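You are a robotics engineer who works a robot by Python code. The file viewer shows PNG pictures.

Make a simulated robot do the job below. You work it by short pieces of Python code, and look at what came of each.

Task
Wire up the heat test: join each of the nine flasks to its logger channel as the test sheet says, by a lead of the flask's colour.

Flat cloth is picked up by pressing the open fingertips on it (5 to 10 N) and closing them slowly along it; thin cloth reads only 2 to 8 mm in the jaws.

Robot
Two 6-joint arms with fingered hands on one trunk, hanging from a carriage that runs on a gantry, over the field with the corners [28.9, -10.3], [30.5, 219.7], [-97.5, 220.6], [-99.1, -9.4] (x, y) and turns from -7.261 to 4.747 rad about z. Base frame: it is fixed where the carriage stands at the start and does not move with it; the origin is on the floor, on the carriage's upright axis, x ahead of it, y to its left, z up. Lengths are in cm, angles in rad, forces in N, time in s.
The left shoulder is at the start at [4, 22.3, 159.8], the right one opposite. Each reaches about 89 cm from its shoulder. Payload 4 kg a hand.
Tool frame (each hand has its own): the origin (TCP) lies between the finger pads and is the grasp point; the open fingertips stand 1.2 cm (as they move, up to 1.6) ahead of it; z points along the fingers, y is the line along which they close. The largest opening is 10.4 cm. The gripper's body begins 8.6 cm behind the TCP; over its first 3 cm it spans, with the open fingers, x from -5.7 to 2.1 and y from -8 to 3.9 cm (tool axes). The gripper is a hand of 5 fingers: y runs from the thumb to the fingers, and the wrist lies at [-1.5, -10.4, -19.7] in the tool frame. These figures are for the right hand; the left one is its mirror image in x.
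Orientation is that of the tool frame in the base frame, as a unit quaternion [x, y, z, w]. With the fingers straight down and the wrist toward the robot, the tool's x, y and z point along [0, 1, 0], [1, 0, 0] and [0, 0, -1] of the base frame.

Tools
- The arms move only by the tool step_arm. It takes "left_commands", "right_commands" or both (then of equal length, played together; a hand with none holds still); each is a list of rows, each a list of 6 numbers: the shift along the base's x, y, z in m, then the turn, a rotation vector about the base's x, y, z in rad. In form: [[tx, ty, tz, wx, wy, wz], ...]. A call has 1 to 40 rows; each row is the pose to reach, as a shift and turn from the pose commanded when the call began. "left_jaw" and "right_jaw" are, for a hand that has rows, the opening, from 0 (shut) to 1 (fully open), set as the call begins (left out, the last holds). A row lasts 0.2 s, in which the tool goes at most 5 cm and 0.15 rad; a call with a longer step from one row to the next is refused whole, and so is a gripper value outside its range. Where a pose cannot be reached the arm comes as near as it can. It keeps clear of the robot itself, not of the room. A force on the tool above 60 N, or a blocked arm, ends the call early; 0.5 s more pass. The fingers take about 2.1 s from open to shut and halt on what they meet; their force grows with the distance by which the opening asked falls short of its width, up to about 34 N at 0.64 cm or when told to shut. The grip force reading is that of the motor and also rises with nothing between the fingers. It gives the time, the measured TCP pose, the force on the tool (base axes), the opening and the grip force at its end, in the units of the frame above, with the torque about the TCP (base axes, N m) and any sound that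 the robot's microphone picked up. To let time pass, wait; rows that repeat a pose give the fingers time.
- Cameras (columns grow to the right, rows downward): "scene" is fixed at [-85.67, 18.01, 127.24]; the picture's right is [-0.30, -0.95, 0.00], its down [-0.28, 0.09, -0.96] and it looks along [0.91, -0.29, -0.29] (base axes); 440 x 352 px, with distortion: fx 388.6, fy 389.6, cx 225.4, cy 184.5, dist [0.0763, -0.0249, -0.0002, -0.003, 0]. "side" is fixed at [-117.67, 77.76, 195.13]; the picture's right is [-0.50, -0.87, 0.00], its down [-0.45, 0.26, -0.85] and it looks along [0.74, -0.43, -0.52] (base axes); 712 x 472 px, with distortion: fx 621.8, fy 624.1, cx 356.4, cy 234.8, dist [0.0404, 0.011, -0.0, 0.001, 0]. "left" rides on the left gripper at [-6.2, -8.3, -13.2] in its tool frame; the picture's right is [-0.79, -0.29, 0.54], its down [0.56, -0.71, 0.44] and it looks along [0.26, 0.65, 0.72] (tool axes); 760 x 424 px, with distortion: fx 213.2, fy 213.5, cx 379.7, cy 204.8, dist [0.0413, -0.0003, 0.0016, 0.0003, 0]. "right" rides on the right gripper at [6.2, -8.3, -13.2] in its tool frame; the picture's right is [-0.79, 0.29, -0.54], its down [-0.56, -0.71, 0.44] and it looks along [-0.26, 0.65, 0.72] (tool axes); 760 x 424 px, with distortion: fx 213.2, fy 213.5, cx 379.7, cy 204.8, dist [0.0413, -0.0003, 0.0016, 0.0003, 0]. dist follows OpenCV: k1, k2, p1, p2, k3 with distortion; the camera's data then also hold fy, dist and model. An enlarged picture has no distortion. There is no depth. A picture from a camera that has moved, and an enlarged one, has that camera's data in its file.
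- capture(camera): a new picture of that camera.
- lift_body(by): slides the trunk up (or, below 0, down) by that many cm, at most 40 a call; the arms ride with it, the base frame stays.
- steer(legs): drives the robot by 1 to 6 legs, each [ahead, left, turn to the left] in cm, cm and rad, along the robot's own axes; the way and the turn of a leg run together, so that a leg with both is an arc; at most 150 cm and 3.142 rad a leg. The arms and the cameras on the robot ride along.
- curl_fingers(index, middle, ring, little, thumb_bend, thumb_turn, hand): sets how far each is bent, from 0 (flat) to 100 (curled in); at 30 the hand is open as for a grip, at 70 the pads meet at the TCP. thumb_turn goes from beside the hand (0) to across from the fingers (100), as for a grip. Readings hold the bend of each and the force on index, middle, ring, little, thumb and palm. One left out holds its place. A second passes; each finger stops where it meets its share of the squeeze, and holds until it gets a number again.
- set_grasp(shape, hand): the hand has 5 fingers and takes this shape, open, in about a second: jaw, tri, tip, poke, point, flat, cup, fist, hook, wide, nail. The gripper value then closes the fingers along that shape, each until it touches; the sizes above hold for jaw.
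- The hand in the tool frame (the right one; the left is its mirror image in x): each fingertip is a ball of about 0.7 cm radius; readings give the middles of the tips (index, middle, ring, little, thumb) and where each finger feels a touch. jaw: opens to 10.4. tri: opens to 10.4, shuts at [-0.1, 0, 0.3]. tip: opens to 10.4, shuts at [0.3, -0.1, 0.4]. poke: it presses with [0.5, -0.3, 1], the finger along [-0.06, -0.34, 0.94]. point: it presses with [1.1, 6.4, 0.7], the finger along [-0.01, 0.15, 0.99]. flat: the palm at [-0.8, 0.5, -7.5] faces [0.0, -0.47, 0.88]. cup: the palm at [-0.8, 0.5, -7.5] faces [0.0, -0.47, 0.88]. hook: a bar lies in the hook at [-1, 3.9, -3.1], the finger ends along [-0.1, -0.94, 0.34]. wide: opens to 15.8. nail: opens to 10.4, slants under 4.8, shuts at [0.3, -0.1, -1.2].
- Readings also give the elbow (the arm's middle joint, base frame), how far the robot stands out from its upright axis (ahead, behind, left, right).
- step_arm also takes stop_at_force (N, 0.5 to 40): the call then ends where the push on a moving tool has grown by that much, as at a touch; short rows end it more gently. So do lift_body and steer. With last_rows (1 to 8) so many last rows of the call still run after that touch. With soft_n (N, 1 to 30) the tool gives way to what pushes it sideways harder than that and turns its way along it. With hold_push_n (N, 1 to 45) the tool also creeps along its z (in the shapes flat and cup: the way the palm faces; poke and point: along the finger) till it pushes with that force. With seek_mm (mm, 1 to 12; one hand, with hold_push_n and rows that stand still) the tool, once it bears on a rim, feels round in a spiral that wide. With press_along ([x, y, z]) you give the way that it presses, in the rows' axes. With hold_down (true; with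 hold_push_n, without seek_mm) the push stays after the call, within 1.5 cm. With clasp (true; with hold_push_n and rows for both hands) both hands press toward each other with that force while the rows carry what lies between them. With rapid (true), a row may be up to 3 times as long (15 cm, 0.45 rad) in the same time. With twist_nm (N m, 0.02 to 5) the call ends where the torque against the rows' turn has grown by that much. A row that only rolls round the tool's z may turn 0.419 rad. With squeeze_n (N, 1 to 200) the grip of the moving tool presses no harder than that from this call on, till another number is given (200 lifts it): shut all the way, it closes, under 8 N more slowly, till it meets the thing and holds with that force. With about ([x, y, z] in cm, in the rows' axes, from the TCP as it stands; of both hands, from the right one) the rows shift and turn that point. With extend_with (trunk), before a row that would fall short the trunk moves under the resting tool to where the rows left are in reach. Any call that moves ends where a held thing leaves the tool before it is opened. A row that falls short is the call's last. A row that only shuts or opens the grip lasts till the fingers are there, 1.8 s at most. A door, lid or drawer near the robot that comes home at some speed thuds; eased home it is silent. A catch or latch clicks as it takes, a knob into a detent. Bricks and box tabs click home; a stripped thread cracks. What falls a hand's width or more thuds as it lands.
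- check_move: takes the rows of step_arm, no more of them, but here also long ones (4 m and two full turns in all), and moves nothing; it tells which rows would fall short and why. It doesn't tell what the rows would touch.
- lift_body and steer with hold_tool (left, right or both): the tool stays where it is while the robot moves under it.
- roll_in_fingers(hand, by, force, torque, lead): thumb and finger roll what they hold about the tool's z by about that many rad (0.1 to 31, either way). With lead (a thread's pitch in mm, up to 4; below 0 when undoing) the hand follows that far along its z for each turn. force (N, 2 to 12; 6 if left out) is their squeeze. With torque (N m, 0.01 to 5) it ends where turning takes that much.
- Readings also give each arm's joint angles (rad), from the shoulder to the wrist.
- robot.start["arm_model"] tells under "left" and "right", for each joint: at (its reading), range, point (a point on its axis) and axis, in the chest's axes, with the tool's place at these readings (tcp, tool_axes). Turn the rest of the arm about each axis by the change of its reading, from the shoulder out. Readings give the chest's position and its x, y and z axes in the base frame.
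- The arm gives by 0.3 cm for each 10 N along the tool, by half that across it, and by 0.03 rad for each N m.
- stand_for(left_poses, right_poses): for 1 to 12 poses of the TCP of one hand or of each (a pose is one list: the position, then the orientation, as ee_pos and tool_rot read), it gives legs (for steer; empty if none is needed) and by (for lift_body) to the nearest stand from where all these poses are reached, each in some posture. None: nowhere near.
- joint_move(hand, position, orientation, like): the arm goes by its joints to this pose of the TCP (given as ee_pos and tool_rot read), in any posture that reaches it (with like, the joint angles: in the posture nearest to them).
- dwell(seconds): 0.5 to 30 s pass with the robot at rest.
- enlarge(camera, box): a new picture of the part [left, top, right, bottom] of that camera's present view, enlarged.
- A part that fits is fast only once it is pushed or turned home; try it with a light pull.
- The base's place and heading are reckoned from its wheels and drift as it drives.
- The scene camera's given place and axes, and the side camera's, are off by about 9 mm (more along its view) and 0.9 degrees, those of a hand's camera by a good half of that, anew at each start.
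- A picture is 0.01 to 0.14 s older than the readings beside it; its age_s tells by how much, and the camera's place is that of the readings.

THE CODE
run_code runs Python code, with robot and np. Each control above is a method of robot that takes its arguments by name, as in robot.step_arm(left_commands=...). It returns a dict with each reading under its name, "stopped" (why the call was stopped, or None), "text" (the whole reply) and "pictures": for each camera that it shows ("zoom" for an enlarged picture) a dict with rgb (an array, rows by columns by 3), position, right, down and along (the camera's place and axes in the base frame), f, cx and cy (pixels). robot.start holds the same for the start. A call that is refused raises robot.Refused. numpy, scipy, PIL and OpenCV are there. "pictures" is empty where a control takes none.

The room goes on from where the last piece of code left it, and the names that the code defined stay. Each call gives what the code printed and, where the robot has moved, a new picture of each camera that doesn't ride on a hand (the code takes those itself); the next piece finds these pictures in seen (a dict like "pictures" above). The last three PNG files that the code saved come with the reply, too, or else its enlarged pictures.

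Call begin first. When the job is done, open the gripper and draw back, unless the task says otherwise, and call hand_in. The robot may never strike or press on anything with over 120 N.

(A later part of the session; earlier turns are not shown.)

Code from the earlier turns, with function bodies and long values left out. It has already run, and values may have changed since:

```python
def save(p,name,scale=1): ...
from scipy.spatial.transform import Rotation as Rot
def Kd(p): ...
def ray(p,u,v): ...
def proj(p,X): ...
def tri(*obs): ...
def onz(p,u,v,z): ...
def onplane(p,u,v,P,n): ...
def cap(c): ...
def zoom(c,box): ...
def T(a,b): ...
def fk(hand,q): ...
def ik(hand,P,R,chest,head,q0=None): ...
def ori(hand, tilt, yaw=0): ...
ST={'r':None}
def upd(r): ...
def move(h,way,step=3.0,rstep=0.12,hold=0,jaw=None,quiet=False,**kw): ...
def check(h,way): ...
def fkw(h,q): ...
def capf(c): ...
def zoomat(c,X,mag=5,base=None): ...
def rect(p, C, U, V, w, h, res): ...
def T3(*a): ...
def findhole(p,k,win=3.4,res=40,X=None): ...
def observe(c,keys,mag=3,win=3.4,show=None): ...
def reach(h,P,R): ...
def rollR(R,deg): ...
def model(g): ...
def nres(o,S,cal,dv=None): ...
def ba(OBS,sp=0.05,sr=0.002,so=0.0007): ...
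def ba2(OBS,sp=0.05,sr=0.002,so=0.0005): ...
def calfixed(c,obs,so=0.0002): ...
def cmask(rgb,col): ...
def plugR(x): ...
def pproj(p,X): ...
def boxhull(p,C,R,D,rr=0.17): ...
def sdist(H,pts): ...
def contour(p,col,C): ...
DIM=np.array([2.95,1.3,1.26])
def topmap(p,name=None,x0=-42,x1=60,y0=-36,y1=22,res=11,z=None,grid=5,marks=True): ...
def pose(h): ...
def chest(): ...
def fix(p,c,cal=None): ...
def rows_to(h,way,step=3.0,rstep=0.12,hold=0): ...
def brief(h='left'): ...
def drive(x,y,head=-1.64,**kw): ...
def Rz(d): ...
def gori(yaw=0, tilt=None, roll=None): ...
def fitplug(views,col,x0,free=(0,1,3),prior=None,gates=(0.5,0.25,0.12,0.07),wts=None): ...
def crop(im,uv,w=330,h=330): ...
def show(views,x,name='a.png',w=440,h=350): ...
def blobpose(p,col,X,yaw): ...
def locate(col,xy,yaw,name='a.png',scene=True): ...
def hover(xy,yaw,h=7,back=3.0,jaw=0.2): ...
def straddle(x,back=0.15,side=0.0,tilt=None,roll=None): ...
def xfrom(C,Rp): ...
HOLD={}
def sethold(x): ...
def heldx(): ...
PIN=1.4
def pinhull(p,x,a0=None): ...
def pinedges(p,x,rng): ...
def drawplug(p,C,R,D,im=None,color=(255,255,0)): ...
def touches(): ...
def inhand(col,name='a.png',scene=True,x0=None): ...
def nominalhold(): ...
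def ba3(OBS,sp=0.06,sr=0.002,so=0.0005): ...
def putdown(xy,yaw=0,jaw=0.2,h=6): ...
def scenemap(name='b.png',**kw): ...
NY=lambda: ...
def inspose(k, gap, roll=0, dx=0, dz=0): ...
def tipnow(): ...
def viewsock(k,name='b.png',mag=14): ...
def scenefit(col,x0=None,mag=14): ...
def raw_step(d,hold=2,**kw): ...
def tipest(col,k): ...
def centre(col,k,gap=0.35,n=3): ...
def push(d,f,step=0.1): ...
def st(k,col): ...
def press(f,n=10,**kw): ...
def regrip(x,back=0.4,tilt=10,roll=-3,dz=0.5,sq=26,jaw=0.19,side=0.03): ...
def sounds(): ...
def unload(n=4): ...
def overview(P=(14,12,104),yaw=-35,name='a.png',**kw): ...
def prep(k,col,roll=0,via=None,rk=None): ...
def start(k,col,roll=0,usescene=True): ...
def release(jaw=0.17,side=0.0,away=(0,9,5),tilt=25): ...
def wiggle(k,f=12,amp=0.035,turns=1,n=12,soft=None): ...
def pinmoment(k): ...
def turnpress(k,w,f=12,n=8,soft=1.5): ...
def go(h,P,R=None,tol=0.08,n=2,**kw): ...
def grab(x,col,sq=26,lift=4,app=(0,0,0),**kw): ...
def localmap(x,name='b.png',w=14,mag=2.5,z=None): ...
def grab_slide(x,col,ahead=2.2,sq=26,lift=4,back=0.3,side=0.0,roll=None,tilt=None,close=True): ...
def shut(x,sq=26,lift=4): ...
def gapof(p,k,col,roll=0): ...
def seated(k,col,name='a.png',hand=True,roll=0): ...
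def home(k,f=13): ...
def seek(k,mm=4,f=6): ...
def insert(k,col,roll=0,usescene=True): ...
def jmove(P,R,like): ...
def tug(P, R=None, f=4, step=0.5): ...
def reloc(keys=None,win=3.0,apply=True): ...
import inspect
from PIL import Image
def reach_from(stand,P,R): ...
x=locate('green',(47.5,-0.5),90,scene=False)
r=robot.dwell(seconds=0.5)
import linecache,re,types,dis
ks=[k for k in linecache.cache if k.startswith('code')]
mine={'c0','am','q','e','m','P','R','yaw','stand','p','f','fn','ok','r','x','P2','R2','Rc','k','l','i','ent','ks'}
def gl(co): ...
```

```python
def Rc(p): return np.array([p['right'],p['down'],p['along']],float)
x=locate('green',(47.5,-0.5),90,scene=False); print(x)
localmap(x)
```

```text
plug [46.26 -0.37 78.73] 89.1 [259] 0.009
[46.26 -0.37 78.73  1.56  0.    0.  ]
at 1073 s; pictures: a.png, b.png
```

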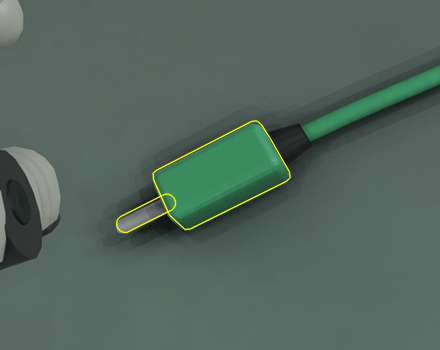

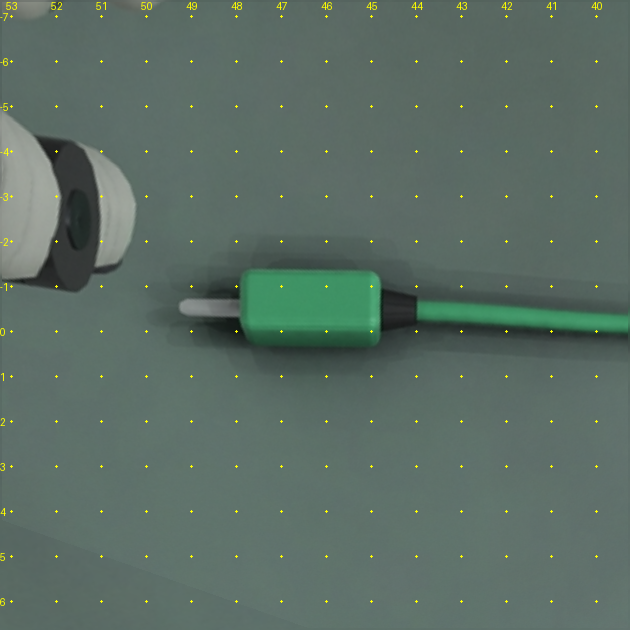

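```python
xr=x.copy(); xr[3]-=np.pi
ok=grab(xr,'green',lift=5,back=0.25); print(ok); brief()
```

```text
touch at [46.67 -0.22 79.25] aim [46.54 -0.24] [1.0, 0.3, 0.9] [None, None, None, None, [0.55, -2.04, 1.15]]
t 1082.1 P [46.72 -0.13 84.17] F [-0.1, -0.5, -0.8] w 0.72 ff [11.3, 12.5] 23.8 stop None
[[-0.71, 0.66, 0.35], [1.01, 0.55, 0.33], None, None, [0.06, -0.72, 0.24]] [-0.32 -0.05  0.56]
True
t 1082.1 P [46.72 -0.13 84.17] F [-0.1, -0.5, -0.8] w 0.72 ff [11.3, 12.5] 23.8 stop None
at 1082 s; pictures: scene, side, 1485_zoom.png
```

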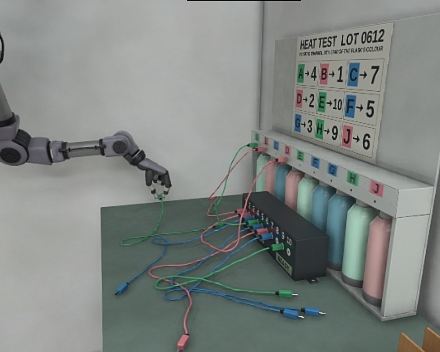

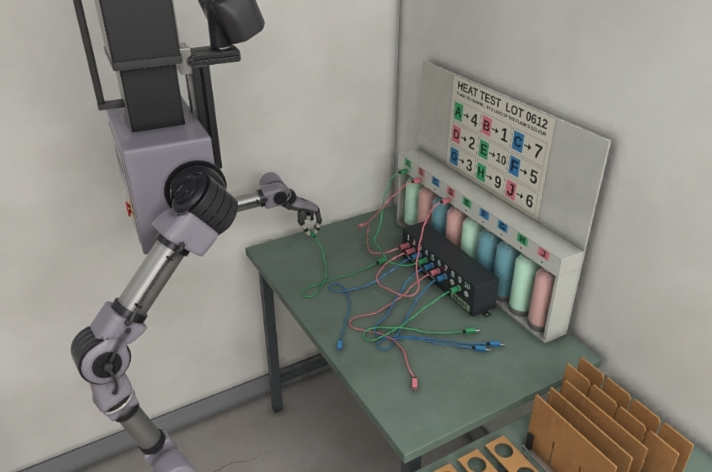

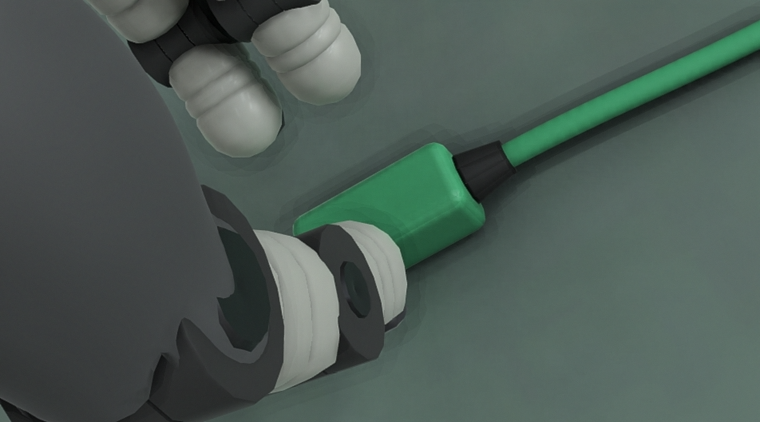

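```python
tug(np.array([38,6,92.]),gori(-115)); brief()
upd(robot.lift_body(by=10,stop_at_force=4)); brief()
drive(9,85,stop_at_force=3); brief()
scenemap('c.png',y1=30)
```

```text
t 1087.9 P [37.82  6.04 92.11] F [0.1, 0.7, 0.2] w 0.72 ff [12.7, 12.3] 24.8 stop None
t 1094.8 P [ 37.86   6.04 102.12] F [0.5, -0.1, -0.2] w 0.72 ff [13.6, 11.7] 25.3 stop None
drive [  9.06  85.09 145.22] None
t 1102.2 P [ 34.7   39.78 102.06] F [-0.2, -0.4, -0.9] w 0.71 ff [13.4, 11.3] 24.8 stop None
at 1102 s; pictures: scene, side, c.png
```

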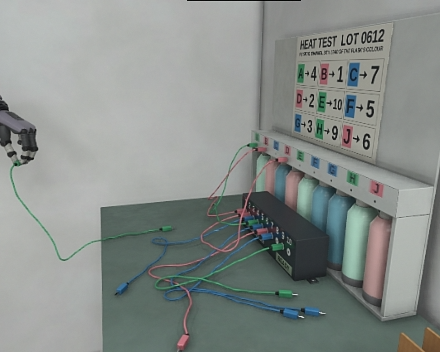

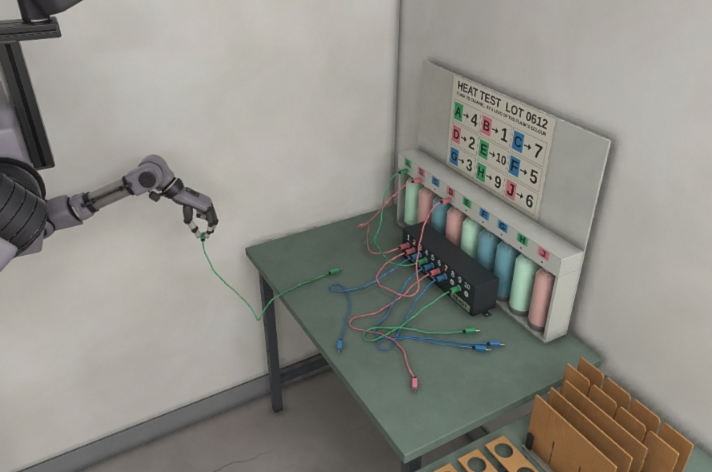

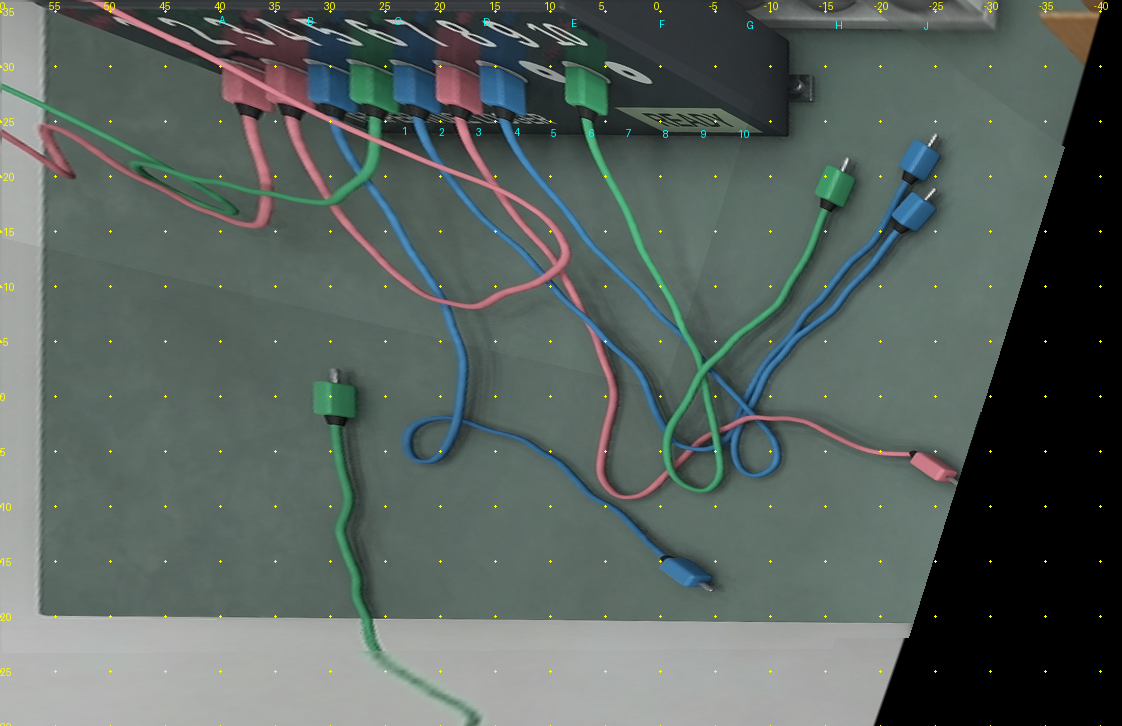

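```python
drive(15,51,stop_at_force=3); brief()
upd(robot.lift_body(by=-10,stop_at_force=4)); brief()
print(reach('left',np.array([37,-1,84.]),gori(-165)),reach('left',np.array([37,-1,79.3]),gori(-165)),reach('left',np.array([37,-1,88]),gori(-165)))
tug(np.array([38,0,86.]),gori(-150)); brief()
print(ST['r']['left_joint angles'],ST['r']['left_elbow'])
scenemap('c.png',y1=30)
```

```text
drive [ 15.2   50.65 145.25] None
t 1109.7 P [ 40.81   5.2  102.16] F [-0.3, 0.1, -1.4] w 0.7 ff [13.4, 11.1] 24.6 stop None
t 1116.5 P [40.86  5.26 92.11] F [-0.1, -0.1, -0.2] w 0.7 ff [13.1, 11.6] 24.8 stop None
(array([ 0.36,  0.25,  0.  ,  1.36,  0.93, -1.6 , -1.18]), np.float64(0.0), np.float64(0.41)) (array([ 0.39,  0.22,  0.  ,  1.17,  0.91, -1.5 , -1.31]), np.float64(0.0), np.float64(0.51)) (array([ 0.35,  0.27,  0.  ,  1.49,  0.97, -1.67, -1.08]), np.float64(0.0), np.float64(0.34))
t 1120.5 P [37.91  0.07 85.89] F [-0.2, -0.8, -0.5] w 0.7 ff [12.6, 11.8] 24.5 stop None
[0.213, 0.304, 0.0, 1.597, 0.932, -1.47, -0.88] [46.58, 34.36, 103.87]
at 1121 s; pictures: scene, side, c.png
```

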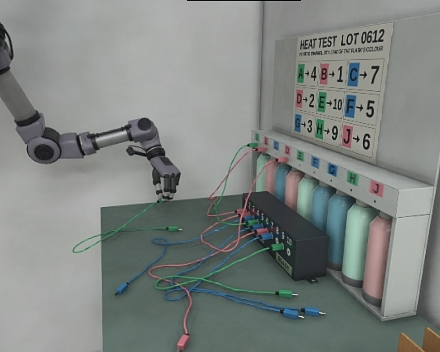

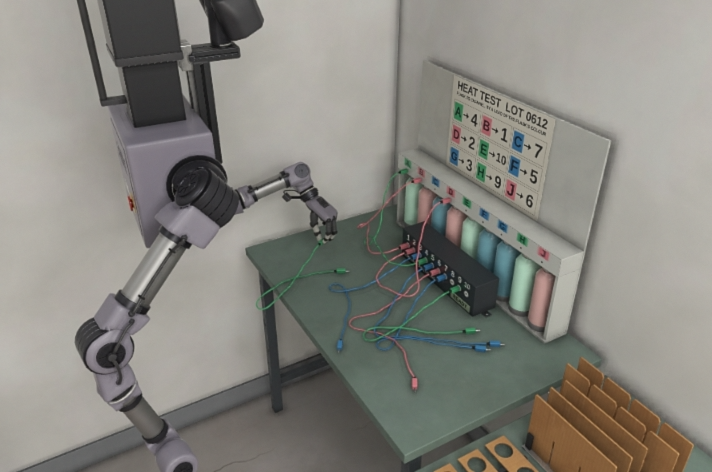

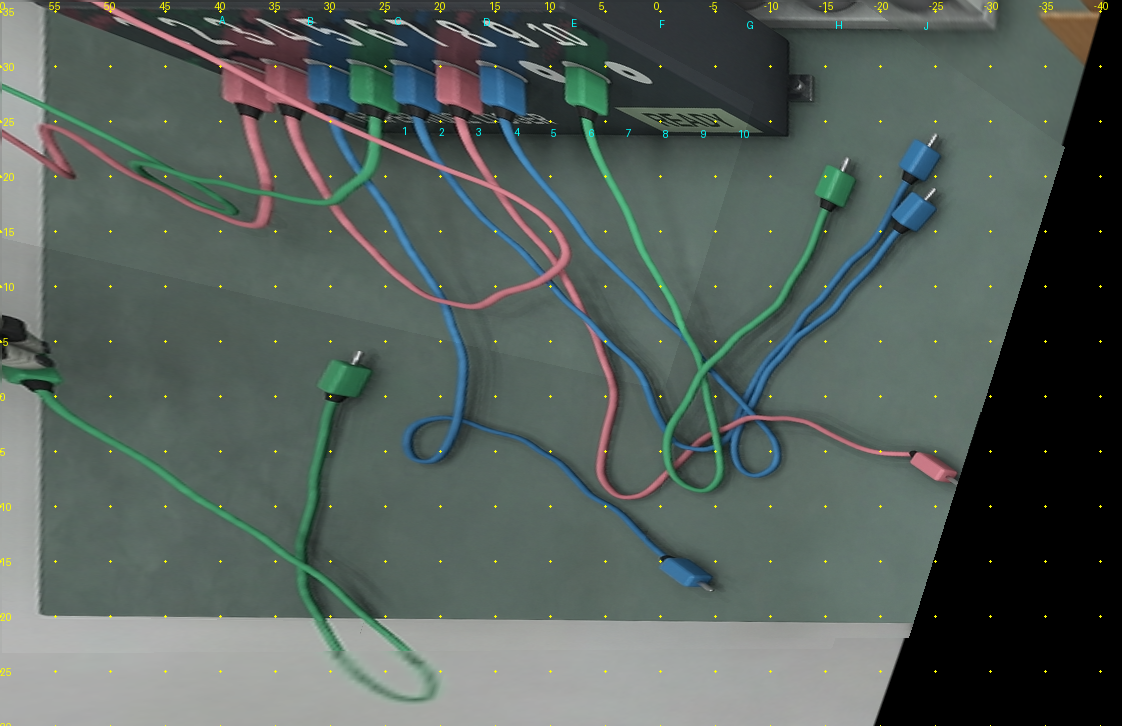

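```python
putdown((36.5,-2),-165,jaw=0.2,h=8); brief()
go('left',np.array([42,4,92.]),gori(-90),n=0); brief()
scenemap('c.png',y1=30)
```

```text
down at [36.26 -1.99 79.22] [-0.7, 0.1, 1.0]
t 1129.3 P [36.36 -1.87 87.32] F [-0.5, 0.0, -0.1] w 2.21 ff [0.0, 0.0] 0.0 stop None
t 1129.3 P [36.36 -1.87 87.32] F [-0.5, 0.0, -0.1] w 2.21 ff [0.0, 0.0] 0.0 stop None
t 1131.9 P [41.95  4.02 91.79] F [-0.2, -0.2, -0.4] w 2.21 ff [0.0, 0.1] 0.0 stop None
at 1132 s; pictures: scene, side, c.png
```

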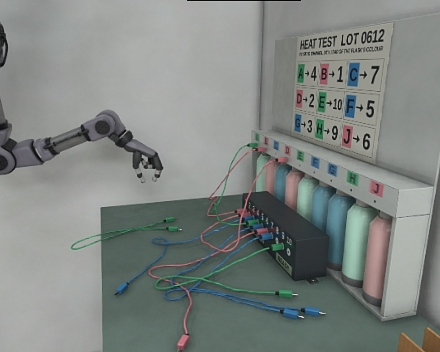

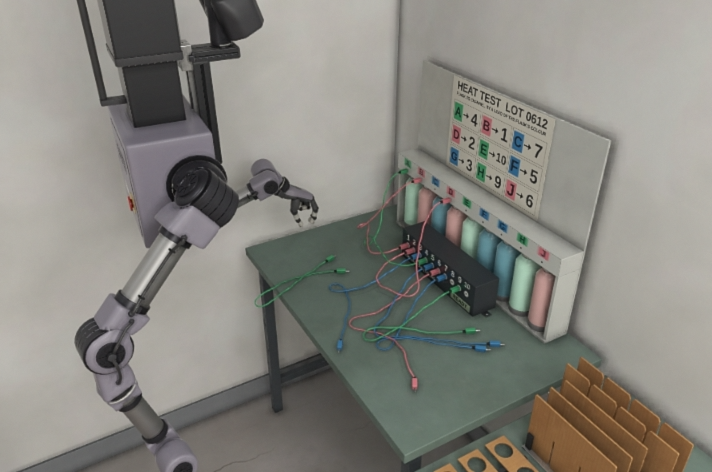

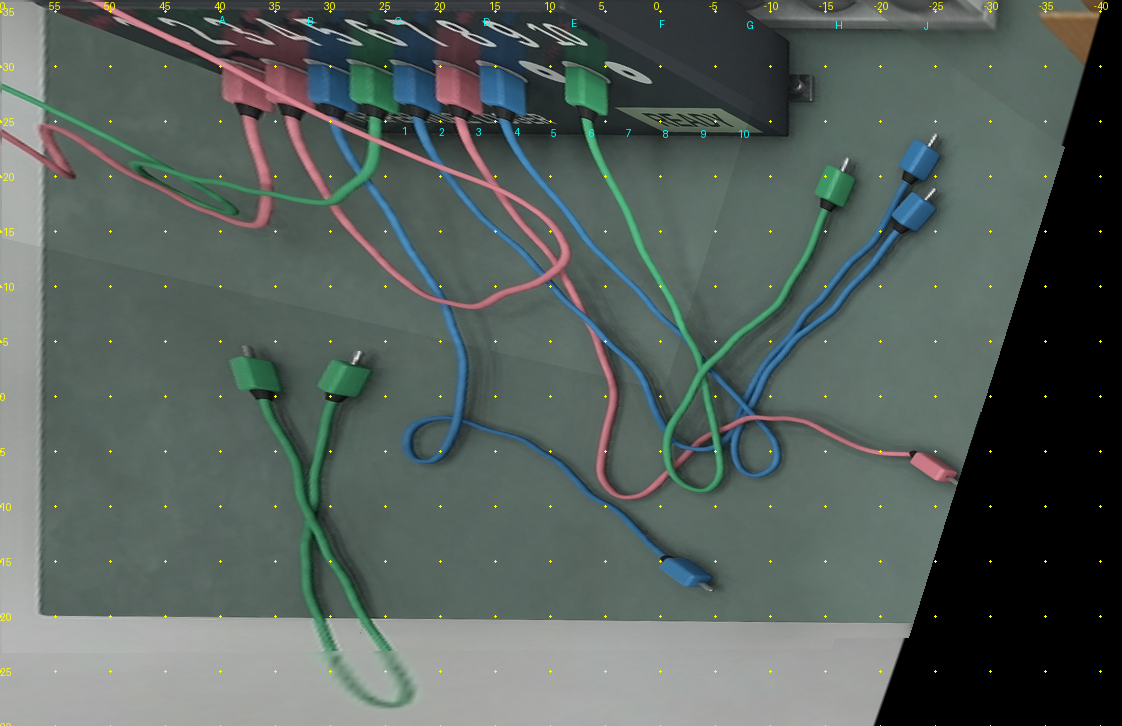

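```python
go('left',np.array([47,4,95.]),gori(-50),n=0); brief()
drive(-10,48,stop_at_force=5); brief()
print(reach('left',np.array([36.5,-2,79.3]),gori(18)),reach('left',np.array([36.5,1,86.]),gori(18)))
go('left',np.array([33,2,92.]),gori(10),n=0)
hover((36.5,-2),18,h=8,jaw=0.18); brief()
x=locate('green',(36.5,-2),18,scene=False); print(x)
localmap(x)
```

```text
t 1133.5 P [47.24  3.76 95.06] F [0.5, 0.5, 0.8] w 2.21 ff [0.0, 0.0] 0.0 stop None
drive [ -9.58  47.79 135.27] None
t 1139.1 P [22.19  0.9  95.19] F [0.2, -0.4, 0.0] w 2.21 ff [0.0, 0.0] 0.1 stop None
(array([ 0.31,  0.2 ,  0.  ,  1.02, -0.51, -1.48,  2.01]), np.float64(0.0), np.float64(0.52)) (array([ 0.19,  0.25,  0.  ,  1.4 , -0.46, -1.72,  1.9 ]), np.float64(0.0), np.float64(0.29))
q [0.197, 0.225, 0.0, 1.389, -0.482, -1.719, 1.897]
t 1142.8 P [35.54  0.89 85.9 ] F [-1.2, 0.5, 0.0] w 1.82 ff [0.1, 0.0] 0.1 stop None
plug [36.37 -1.59 78.73] 17.7 [244] 0.009
[36.37 -1.59 78.73  0.31  0.    0.  ]
at 1143 s; pictures: scene, side, a.png, b.png
```

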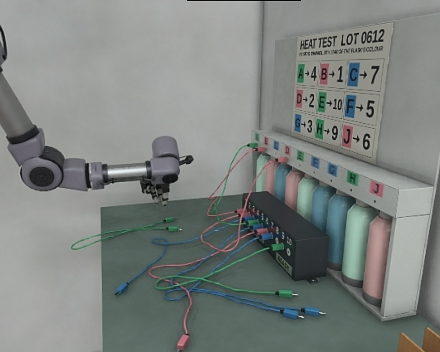

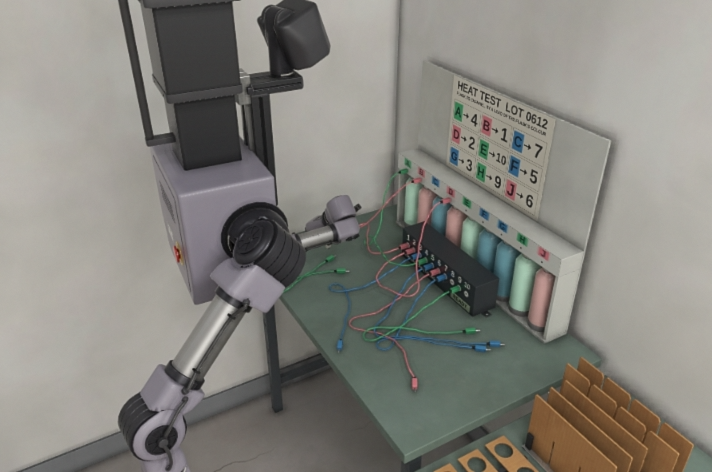

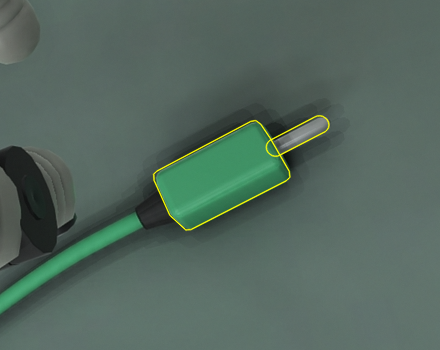

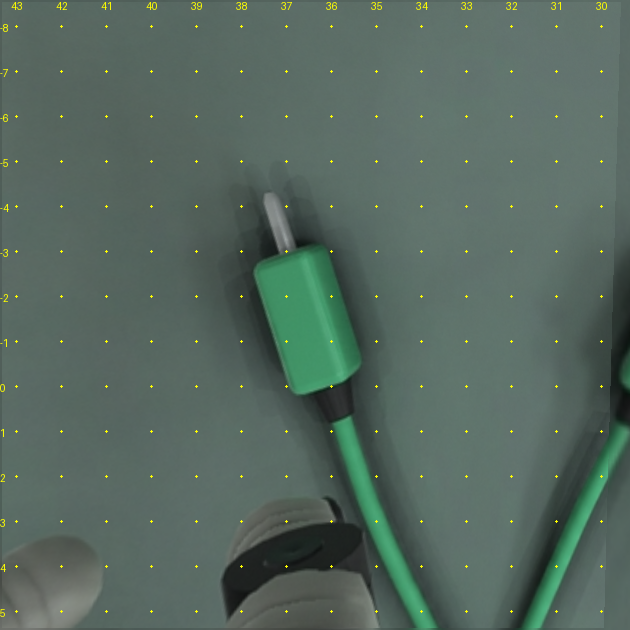

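```python
ok=grab(x,'green',lift=5,back=0.35); print(ok)
if ok:
    tug(np.array([34,4,92.]),gori(0)); brief()
    drive(-50,48,stop_at_force=3); brief()
    scenemap('c.png',y1=30)
```

```text
touch at [36.35 -1.29 79.32] aim [36.15 -1.33] [-0.1, -0.2, 0.9] [None, None, None, None, [0.59, -1.94, 1.12]]
t 1152.5 P [36.19 -1.27 84.35] F [0.4, 0.4, 0.0] w 0.75 ff [12.9, 11.2] 24.0 stop None
[[-0.68, 0.67, 0.45], [1.01, 0.6, 0.31], None, None, [0.01, -0.56, 0.36]] [-0.25 -0.05  0.61]
True
t 1156.9 P [34.12  3.9  91.97] F [-0.5, -0.3, -0.4] w 0.75 ff [13.4, 11.8] 25.2 stop None
drive [-49.85  48.05 135.22] None
t 1165.5 P [-6.17  4.03 92.05] F [-0.3, -0.3, 0.2] w 0.6 ff [13.6, 10.5] 24.0 stop None
at 1166 s; pictures: scene, side, c.png
```

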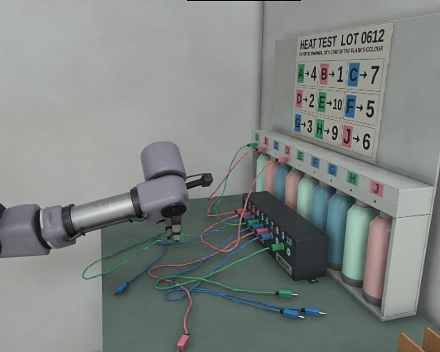

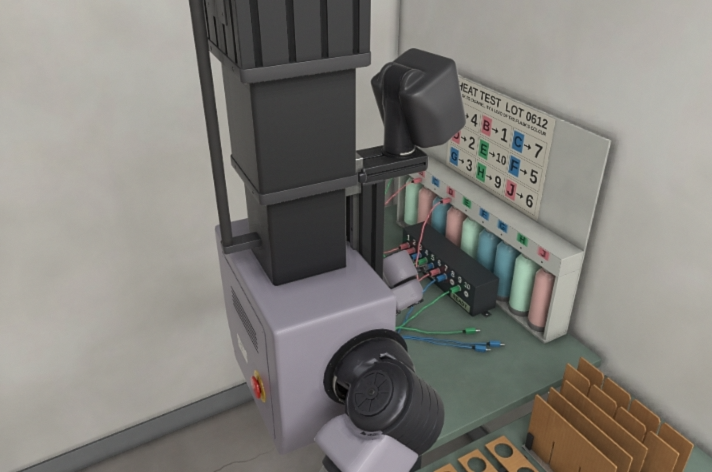

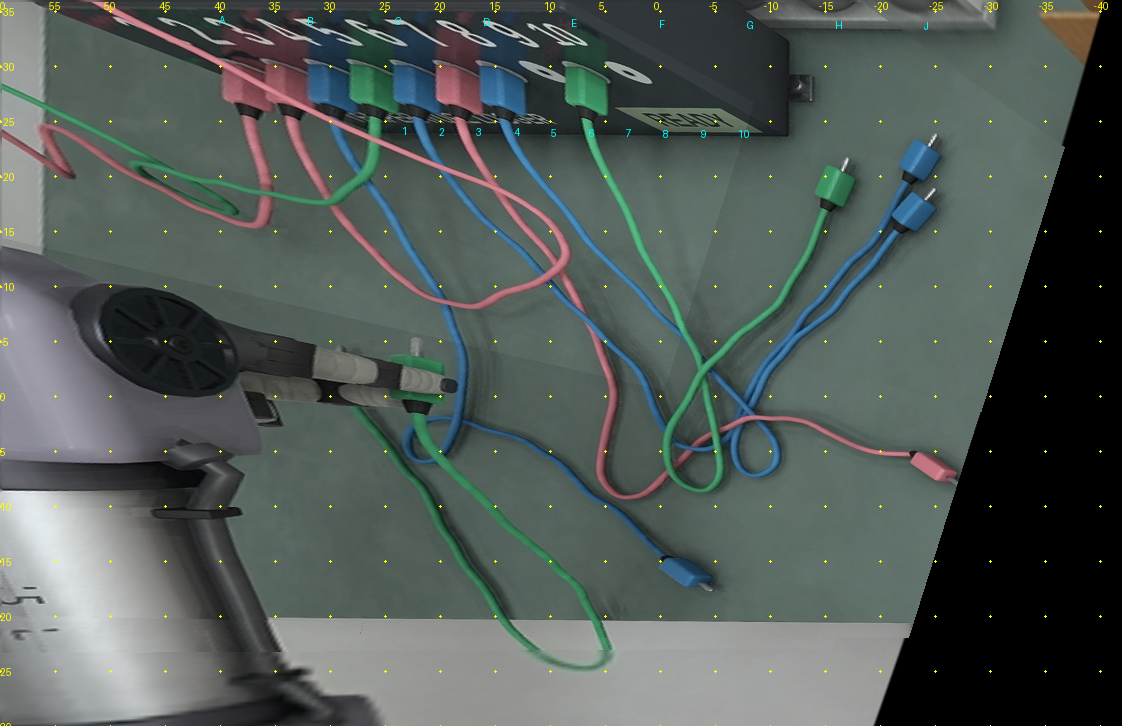

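```python
drive(-51,34,stop_at_force=3); brief()
P,R=inspose('10',0,10); print(P,reach('left',P,R))
x=prep('10','green',roll=10,via=[[-7.5,-14,88]],rk=['8','10','F','G','H','J']); print(x)
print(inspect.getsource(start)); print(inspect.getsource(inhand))
```

```text
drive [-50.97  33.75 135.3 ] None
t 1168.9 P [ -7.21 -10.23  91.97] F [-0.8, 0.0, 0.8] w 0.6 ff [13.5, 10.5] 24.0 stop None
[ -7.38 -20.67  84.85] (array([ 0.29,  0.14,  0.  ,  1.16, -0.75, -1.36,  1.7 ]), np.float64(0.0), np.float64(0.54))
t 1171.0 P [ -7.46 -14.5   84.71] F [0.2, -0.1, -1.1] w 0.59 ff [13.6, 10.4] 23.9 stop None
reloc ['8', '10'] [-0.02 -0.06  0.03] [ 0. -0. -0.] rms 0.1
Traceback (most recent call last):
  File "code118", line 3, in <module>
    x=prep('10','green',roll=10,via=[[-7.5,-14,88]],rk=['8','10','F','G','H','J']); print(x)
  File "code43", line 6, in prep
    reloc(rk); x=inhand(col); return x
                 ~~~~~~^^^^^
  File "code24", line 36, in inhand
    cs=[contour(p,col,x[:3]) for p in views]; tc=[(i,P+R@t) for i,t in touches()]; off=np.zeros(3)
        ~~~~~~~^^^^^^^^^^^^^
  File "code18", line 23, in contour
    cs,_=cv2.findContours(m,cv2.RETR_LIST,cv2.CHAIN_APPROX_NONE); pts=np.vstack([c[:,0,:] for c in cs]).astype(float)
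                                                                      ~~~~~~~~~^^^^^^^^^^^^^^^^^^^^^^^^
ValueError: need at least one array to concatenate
at 1171 s; pictures: scene, side, 1556_zoom.png, 1558_zoom.png, 1560_zoom.png
```

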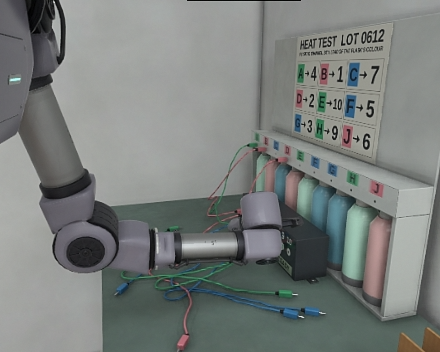

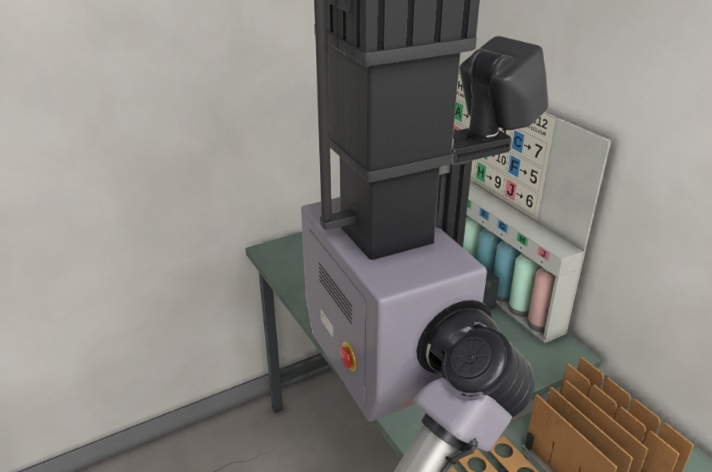

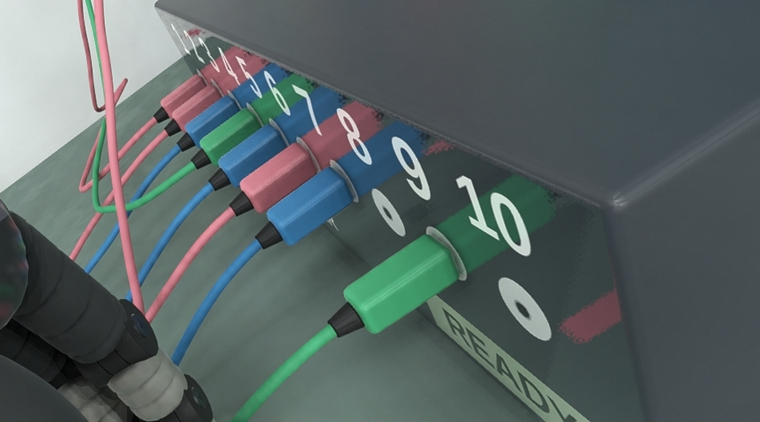

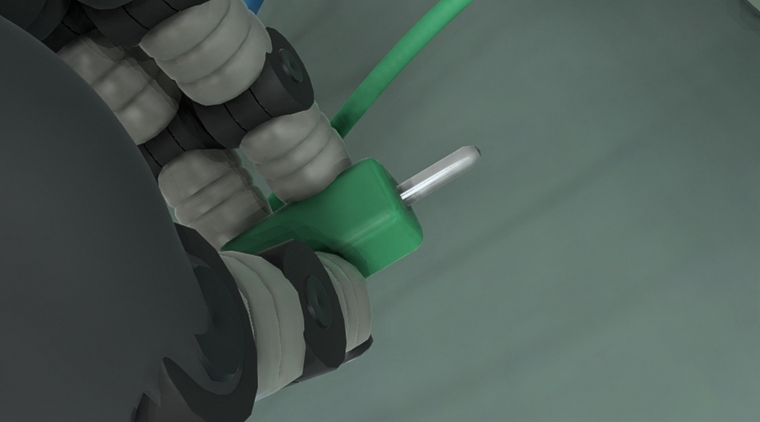

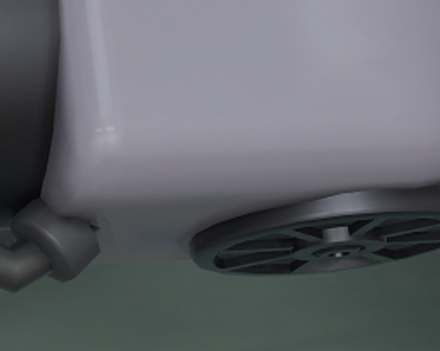

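```python
go('left',np.array([-7.5,-13,90.]),gori(0,7,-6),n=0,step=1.5); brief()
print(inhand('green'))
```

```text
t 1172.2 P [ -7.27 -13.12  90.3 ] F [0.2, -1.0, 0.2] w 0.59 ff [13.4, 10.3] 24.0 stop None
held C [-0.22 -0.01  0.8 ] tip [-3.04  0.18  1.31] ypr [ 4.2 -2.7 12.2] scene off [ 0.14 -0.05  0.12] [86, 119, 15, 15] 0.01
[ -7.2  -13.44  89.54   0.07  -0.05   0.21]
at 1172 s; pictures: scene, side, a.png
```

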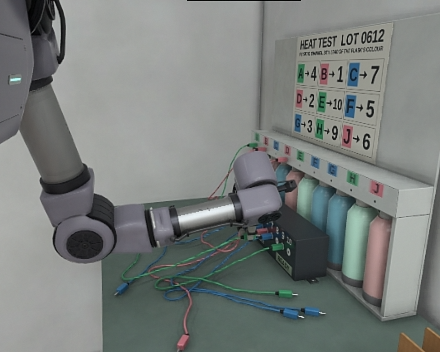

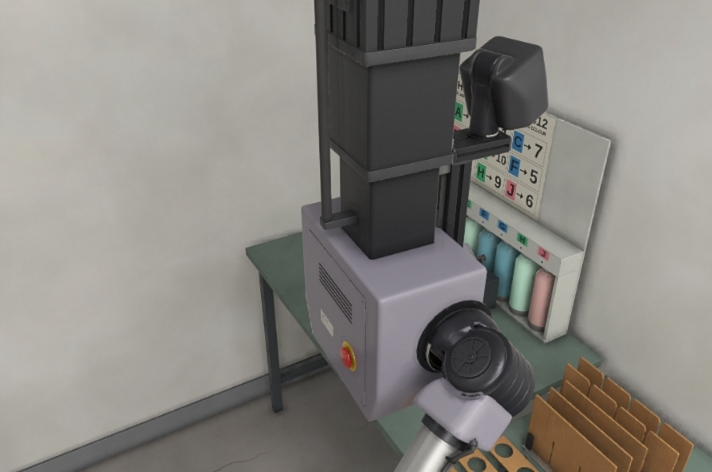

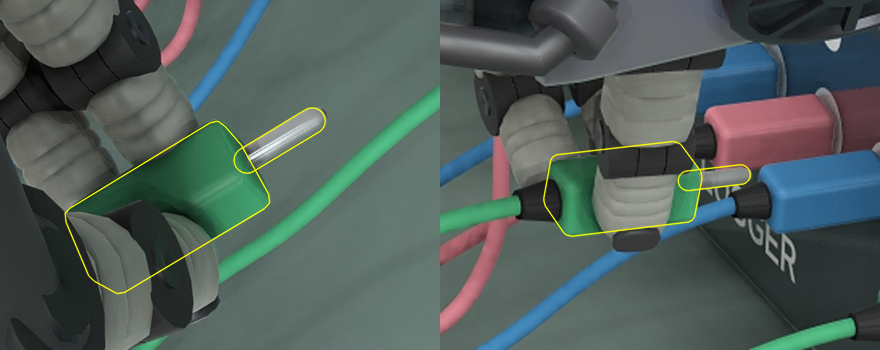

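```python
print(touches(), ST['r']['left_fingertips'] if 'left_fingertips' in ST['r'] else [k for k in ST['r'] if 'left' in k])
print(HOLD)
go('left',np.array([-7.5,-13,92.]),gori(-25,7,-12),n=0,step=1.5); brief()
print(inhand('green'))
print(touches())
```

```text
[(0, array([-0.75,  0.58,  0.37])), (1, array([1.03, 0.59, 0.38])), (4, array([-0.01, -0.74,  0.27]))] [[-0.59, 0.97, 0.36], [1.04, 1.04, 0.35], [2.68, -0.39, -6.52], [4.29, -0.72, -7.03], [-0.02, -1.18, 0.27]]
{'C': array([-0.22, -0.01,  0.8 ]), 'R': array([[-0.98,  0.04, -0.18],
       [ 0.07,  0.99, -0.11],
       [ 0.18, -0.12, -0.98]])}
t 1173.6 P [ -7.72 -12.88  92.04] F [-0.2, 0.7, -0.5] w 0.59 ff [13.4, 10.4] 23.9 stop None
held C [-0.02  0.01  0.65] tip [-2.87  0.17  1.  ] ypr [-22.5   0.8  20.6] scene off [ 0.06 -0.1  -0.07] [83, 79, 4, 19] 0.01
[ -7.63 -13.04  91.41  -0.39   0.01   0.36]
[(0, array([-0.73,  0.6 ,  0.41])), (1, array([1.01, 0.6 , 0.33])), (4, array([ 0.  , -0.66,  0.3 ]))]
at 1174 s; pictures: scene, side, a.png
```

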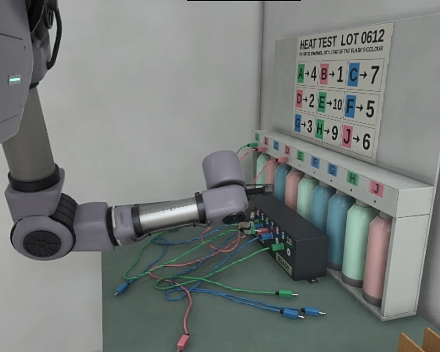

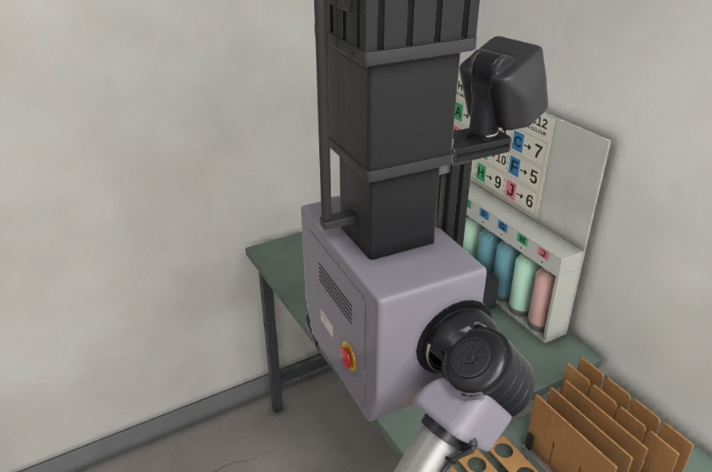

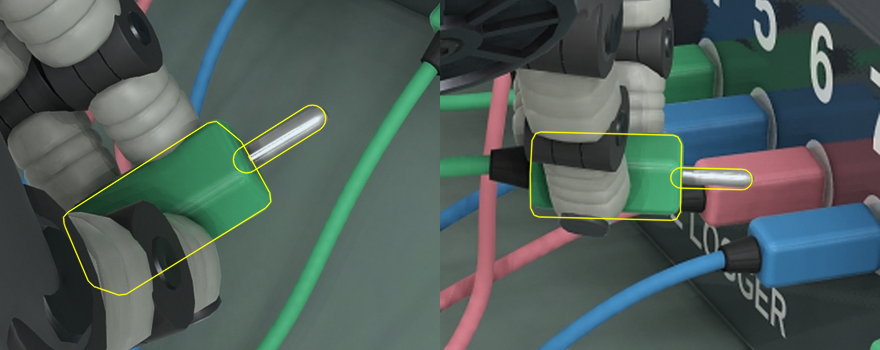

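```python
P,R=inspose('10',5,19); go('left',P+[0,0,3],R,n=0,step=1.5); go('left',P,R,n=1,step=1.0); brief()
reloc(['8','10'])
print(inhand('green',scene=False)); print(heldx(), pose('left')[1][:,2])
```

```text
t 1176.6 P [ -7.21 -15.91  84.81] F [0.6, -0.8, -0.7] w 0.59 ff [13.3, 10.4] 23.8 stop None
reloc: too few 1
held C [-0.3   0.    0.41] tip [-3.17 -0.05  0.55] ypr [-5.5  3.7 24.2] scene off [0. 0. 0.] [81, 16] 0.012
[ -7.17 -16.26  84.44  -0.1    0.06   0.42]
[ -7.17 -16.26  84.44  -0.1    0.06   0.42] [ 0.17 -0.13 -0.98]
at 1177 s; pictures: scene, side, a.png
```

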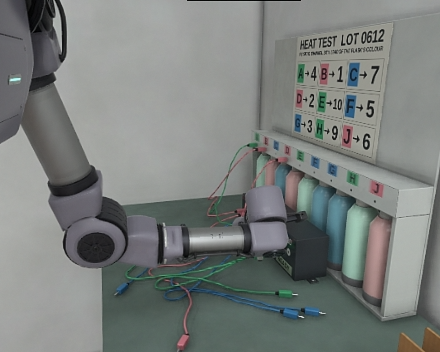

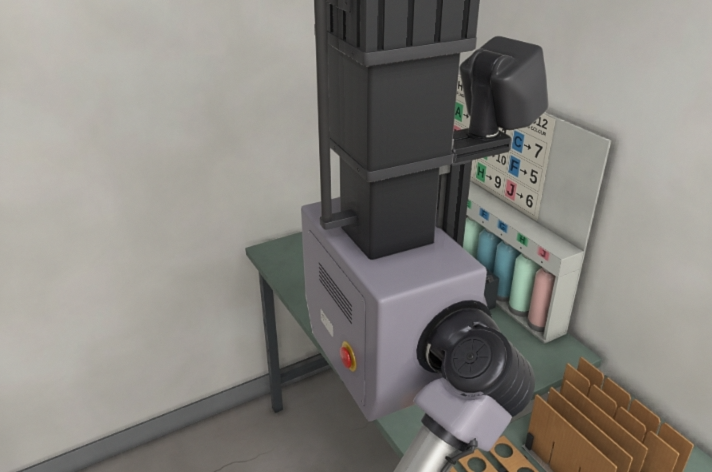

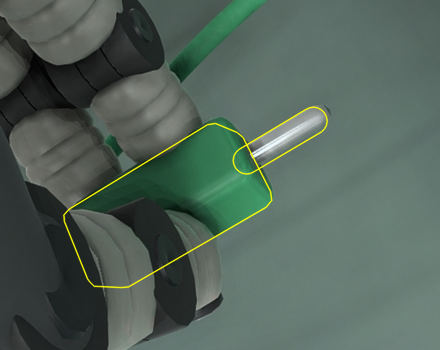

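```python
res=[]
for P_,R_,nm in [([-7.5,-13,92.],gori(-25,7,-5),'a.png'),([-7.5,-13,90.],gori(0,7,0),'b.png')]:
    go('left',np.array(P_),R_,n=0,step=1.5); robot.dwell(seconds=0.7); upd(robot.dwell(seconds=0.5))
    inhand('green',name=nm); res.append({k:v.copy() for k,v in HOLD.items()}); print(ST['r']['left_fingertips'],touches())
```

```text
held C [-0.36  0.06  0.85] tip [-3.21  0.16  1.19] ypr [-22.9   0.1  14.1] scene off [ 0.11 -0.04  0.14] [83, 99, 23, 17] 0.013
[[-0.58, 1.0, 0.32], [1.04, 1.04, 0.35], [2.68, -0.39, -6.52], [4.29, -0.72, -7.03], [-0.02, -1.18, 0.27]] [(0, array([-0.69,  0.62,  0.31])), (1, array([1.08, 0.65, 0.32])), (4, array([-0.01, -0.67,  0.34]))]
held C [-0.32 -0.01  0.49] tip [-3.18  0.06  0.78] ypr [1.1 1.6 9.8] scene off [-0.    0.11 -0.2 ] [81, 96, 22, 22] 0.016
[[-0.58, 1.0, 0.32], [1.04, 1.04, 0.35], [2.68, -0.39, -6.52], [4.29, -0.72, -7.03], [-0.02, -1.18, 0.27]] [(0, array([-0.62,  0.6 ,  0.32])), (1, array([1.04, 0.57, 0.21])), (4, array([-0.03, -0.7 ,  0.26]))]
at 1182 s; pictures: scene, side, a.png, b.png
```

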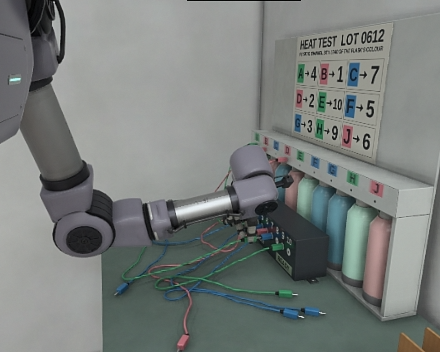

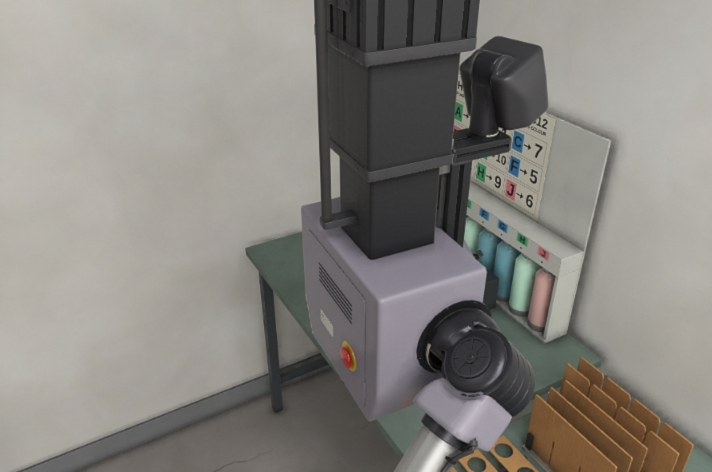

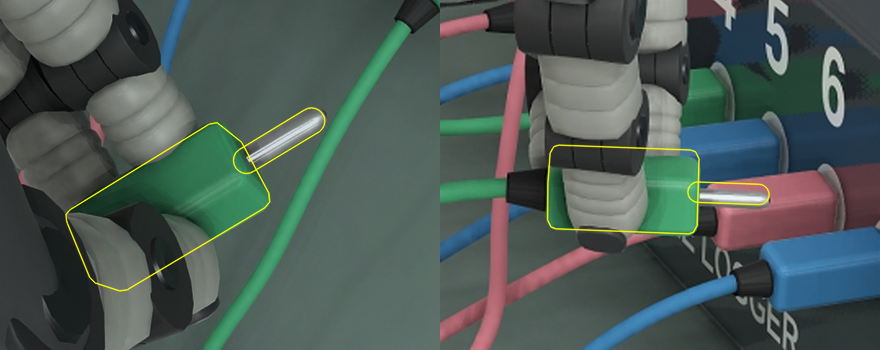

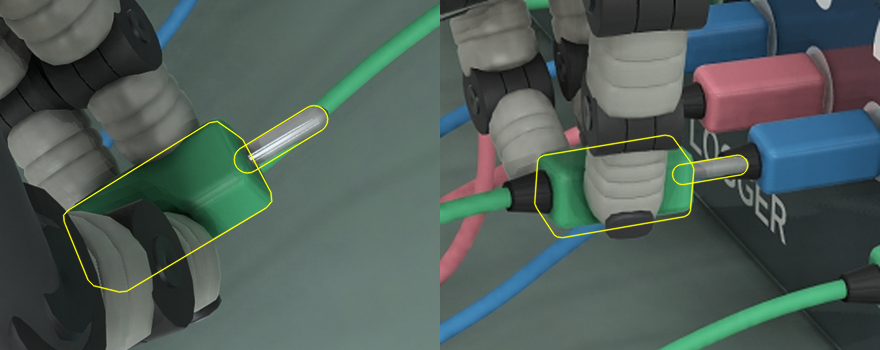

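```python
Rm=Rot.from_matrix(np.array([res[0]['R'],res[1]['R']])).mean().as_matrix()
HOLD['C']=np.array([-0.25,0.02,0.70]); HOLD['R']=Rm
print(HOLD['C']+Rm[:,0]*(DIM[0]/2+PIN))
P,R=inspose('10',5,16); print(R[:,2]); go('left',P+[0,0,3],R,n=0,step=1.5); go('left',P,R,n=1,step=1.0); brief()
z=zoomat('scene',tipnow(),10); Image.fromarray(z['rgb']).save('a.png')
```

```text
[-3.11  0.1   1.01]
[ 0.11 -0.11 -0.99]
t 1184.9 P [ -7.44 -15.66  84.83] F [0.3, -0.1, -0.5] w 0.68 ff [14.9, 9.9] 24.7 stop None
at 1185 s; pictures: scene, side, a.png
```

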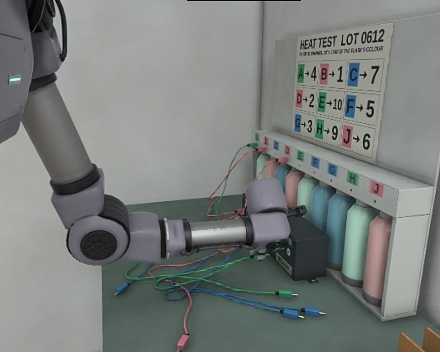

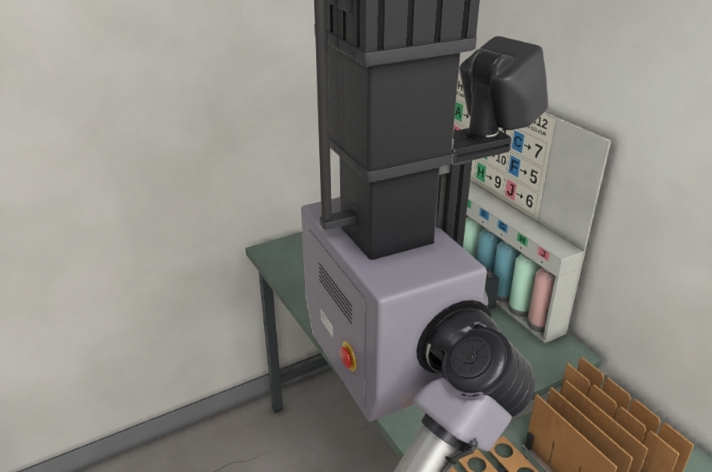

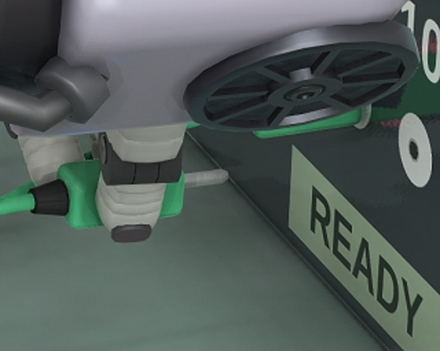

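```python
ok=insert('10','green',roll=16,usescene=True); print(ok); brief()
```

```text
tip-socket [0.23 0.47 0.29] scene-read [0.04 0.16]
 tip-socket [-0.05  0.55  0.15] scene-read [0.15 0.11]
 tip-socket [ 0.12  0.49 -0.02] scene-read [0.04 0.11]
started: tip [ 0.06 -0.25 -0.13] [ 0.11 -0.2  -0.09] F [0.1, 2.4, 0.5] stop
 seek [-0.   -0.73 -0.05] [-0.8, 3.6, 1.5] stopped in row 10 (left hand): it sank and bears again, or is held from two sides; the commanded pose is now the measured one ['stopped in row 10 (left hand): it sank and bears again, or is held from two sides; the commanded pose is now the measured one'] []
 turn [0.3 0.  1.4] tip [-0.02 -1.16 -0.19] [-0.5, 11.7, 4.5] M [ 0.05 -0.03 -0.01] [ 0.  -0.9 15.7] [14.1, 12.5] [] None
 turn [ 1.1  0.  -0.2] tip [ 0.15 -1.19 -0.07] [-1.1, 13.1, 1.4] M [-0.07 -0.03  0.11] [ 0.1 -2.  15.7] [13.3, 12.3] [] None
 turn [-1.3 -0.   2.1] tip [ 0.15 -1.71 -0.06] [0.3, 11.5, 2.3] M [0.04 0.01 0.03] [ 2.3 -0.7 15.9] [12.2, 13.2] ['heard: snap'] None
 turn [0. 0. 0.] tip [ 0.15 -1.76 -0.07] [0.5, 13.9, 1.4] M [-0.02  0.01 -0.01] [ 2.3 -0.9 15.9] [12.5, 13.2] [] None
snap True
True
t 1202.0 P [ -7.45 -22.44  84.87] F [0.5, 13.9, 1.4] w 0.71 ff [12.5, 13.2] 25.5 stop None
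at 1202 s; pictures: scene, side, 1609_zoom.png, 1612_zoom.png, 1615_zoom.png
```

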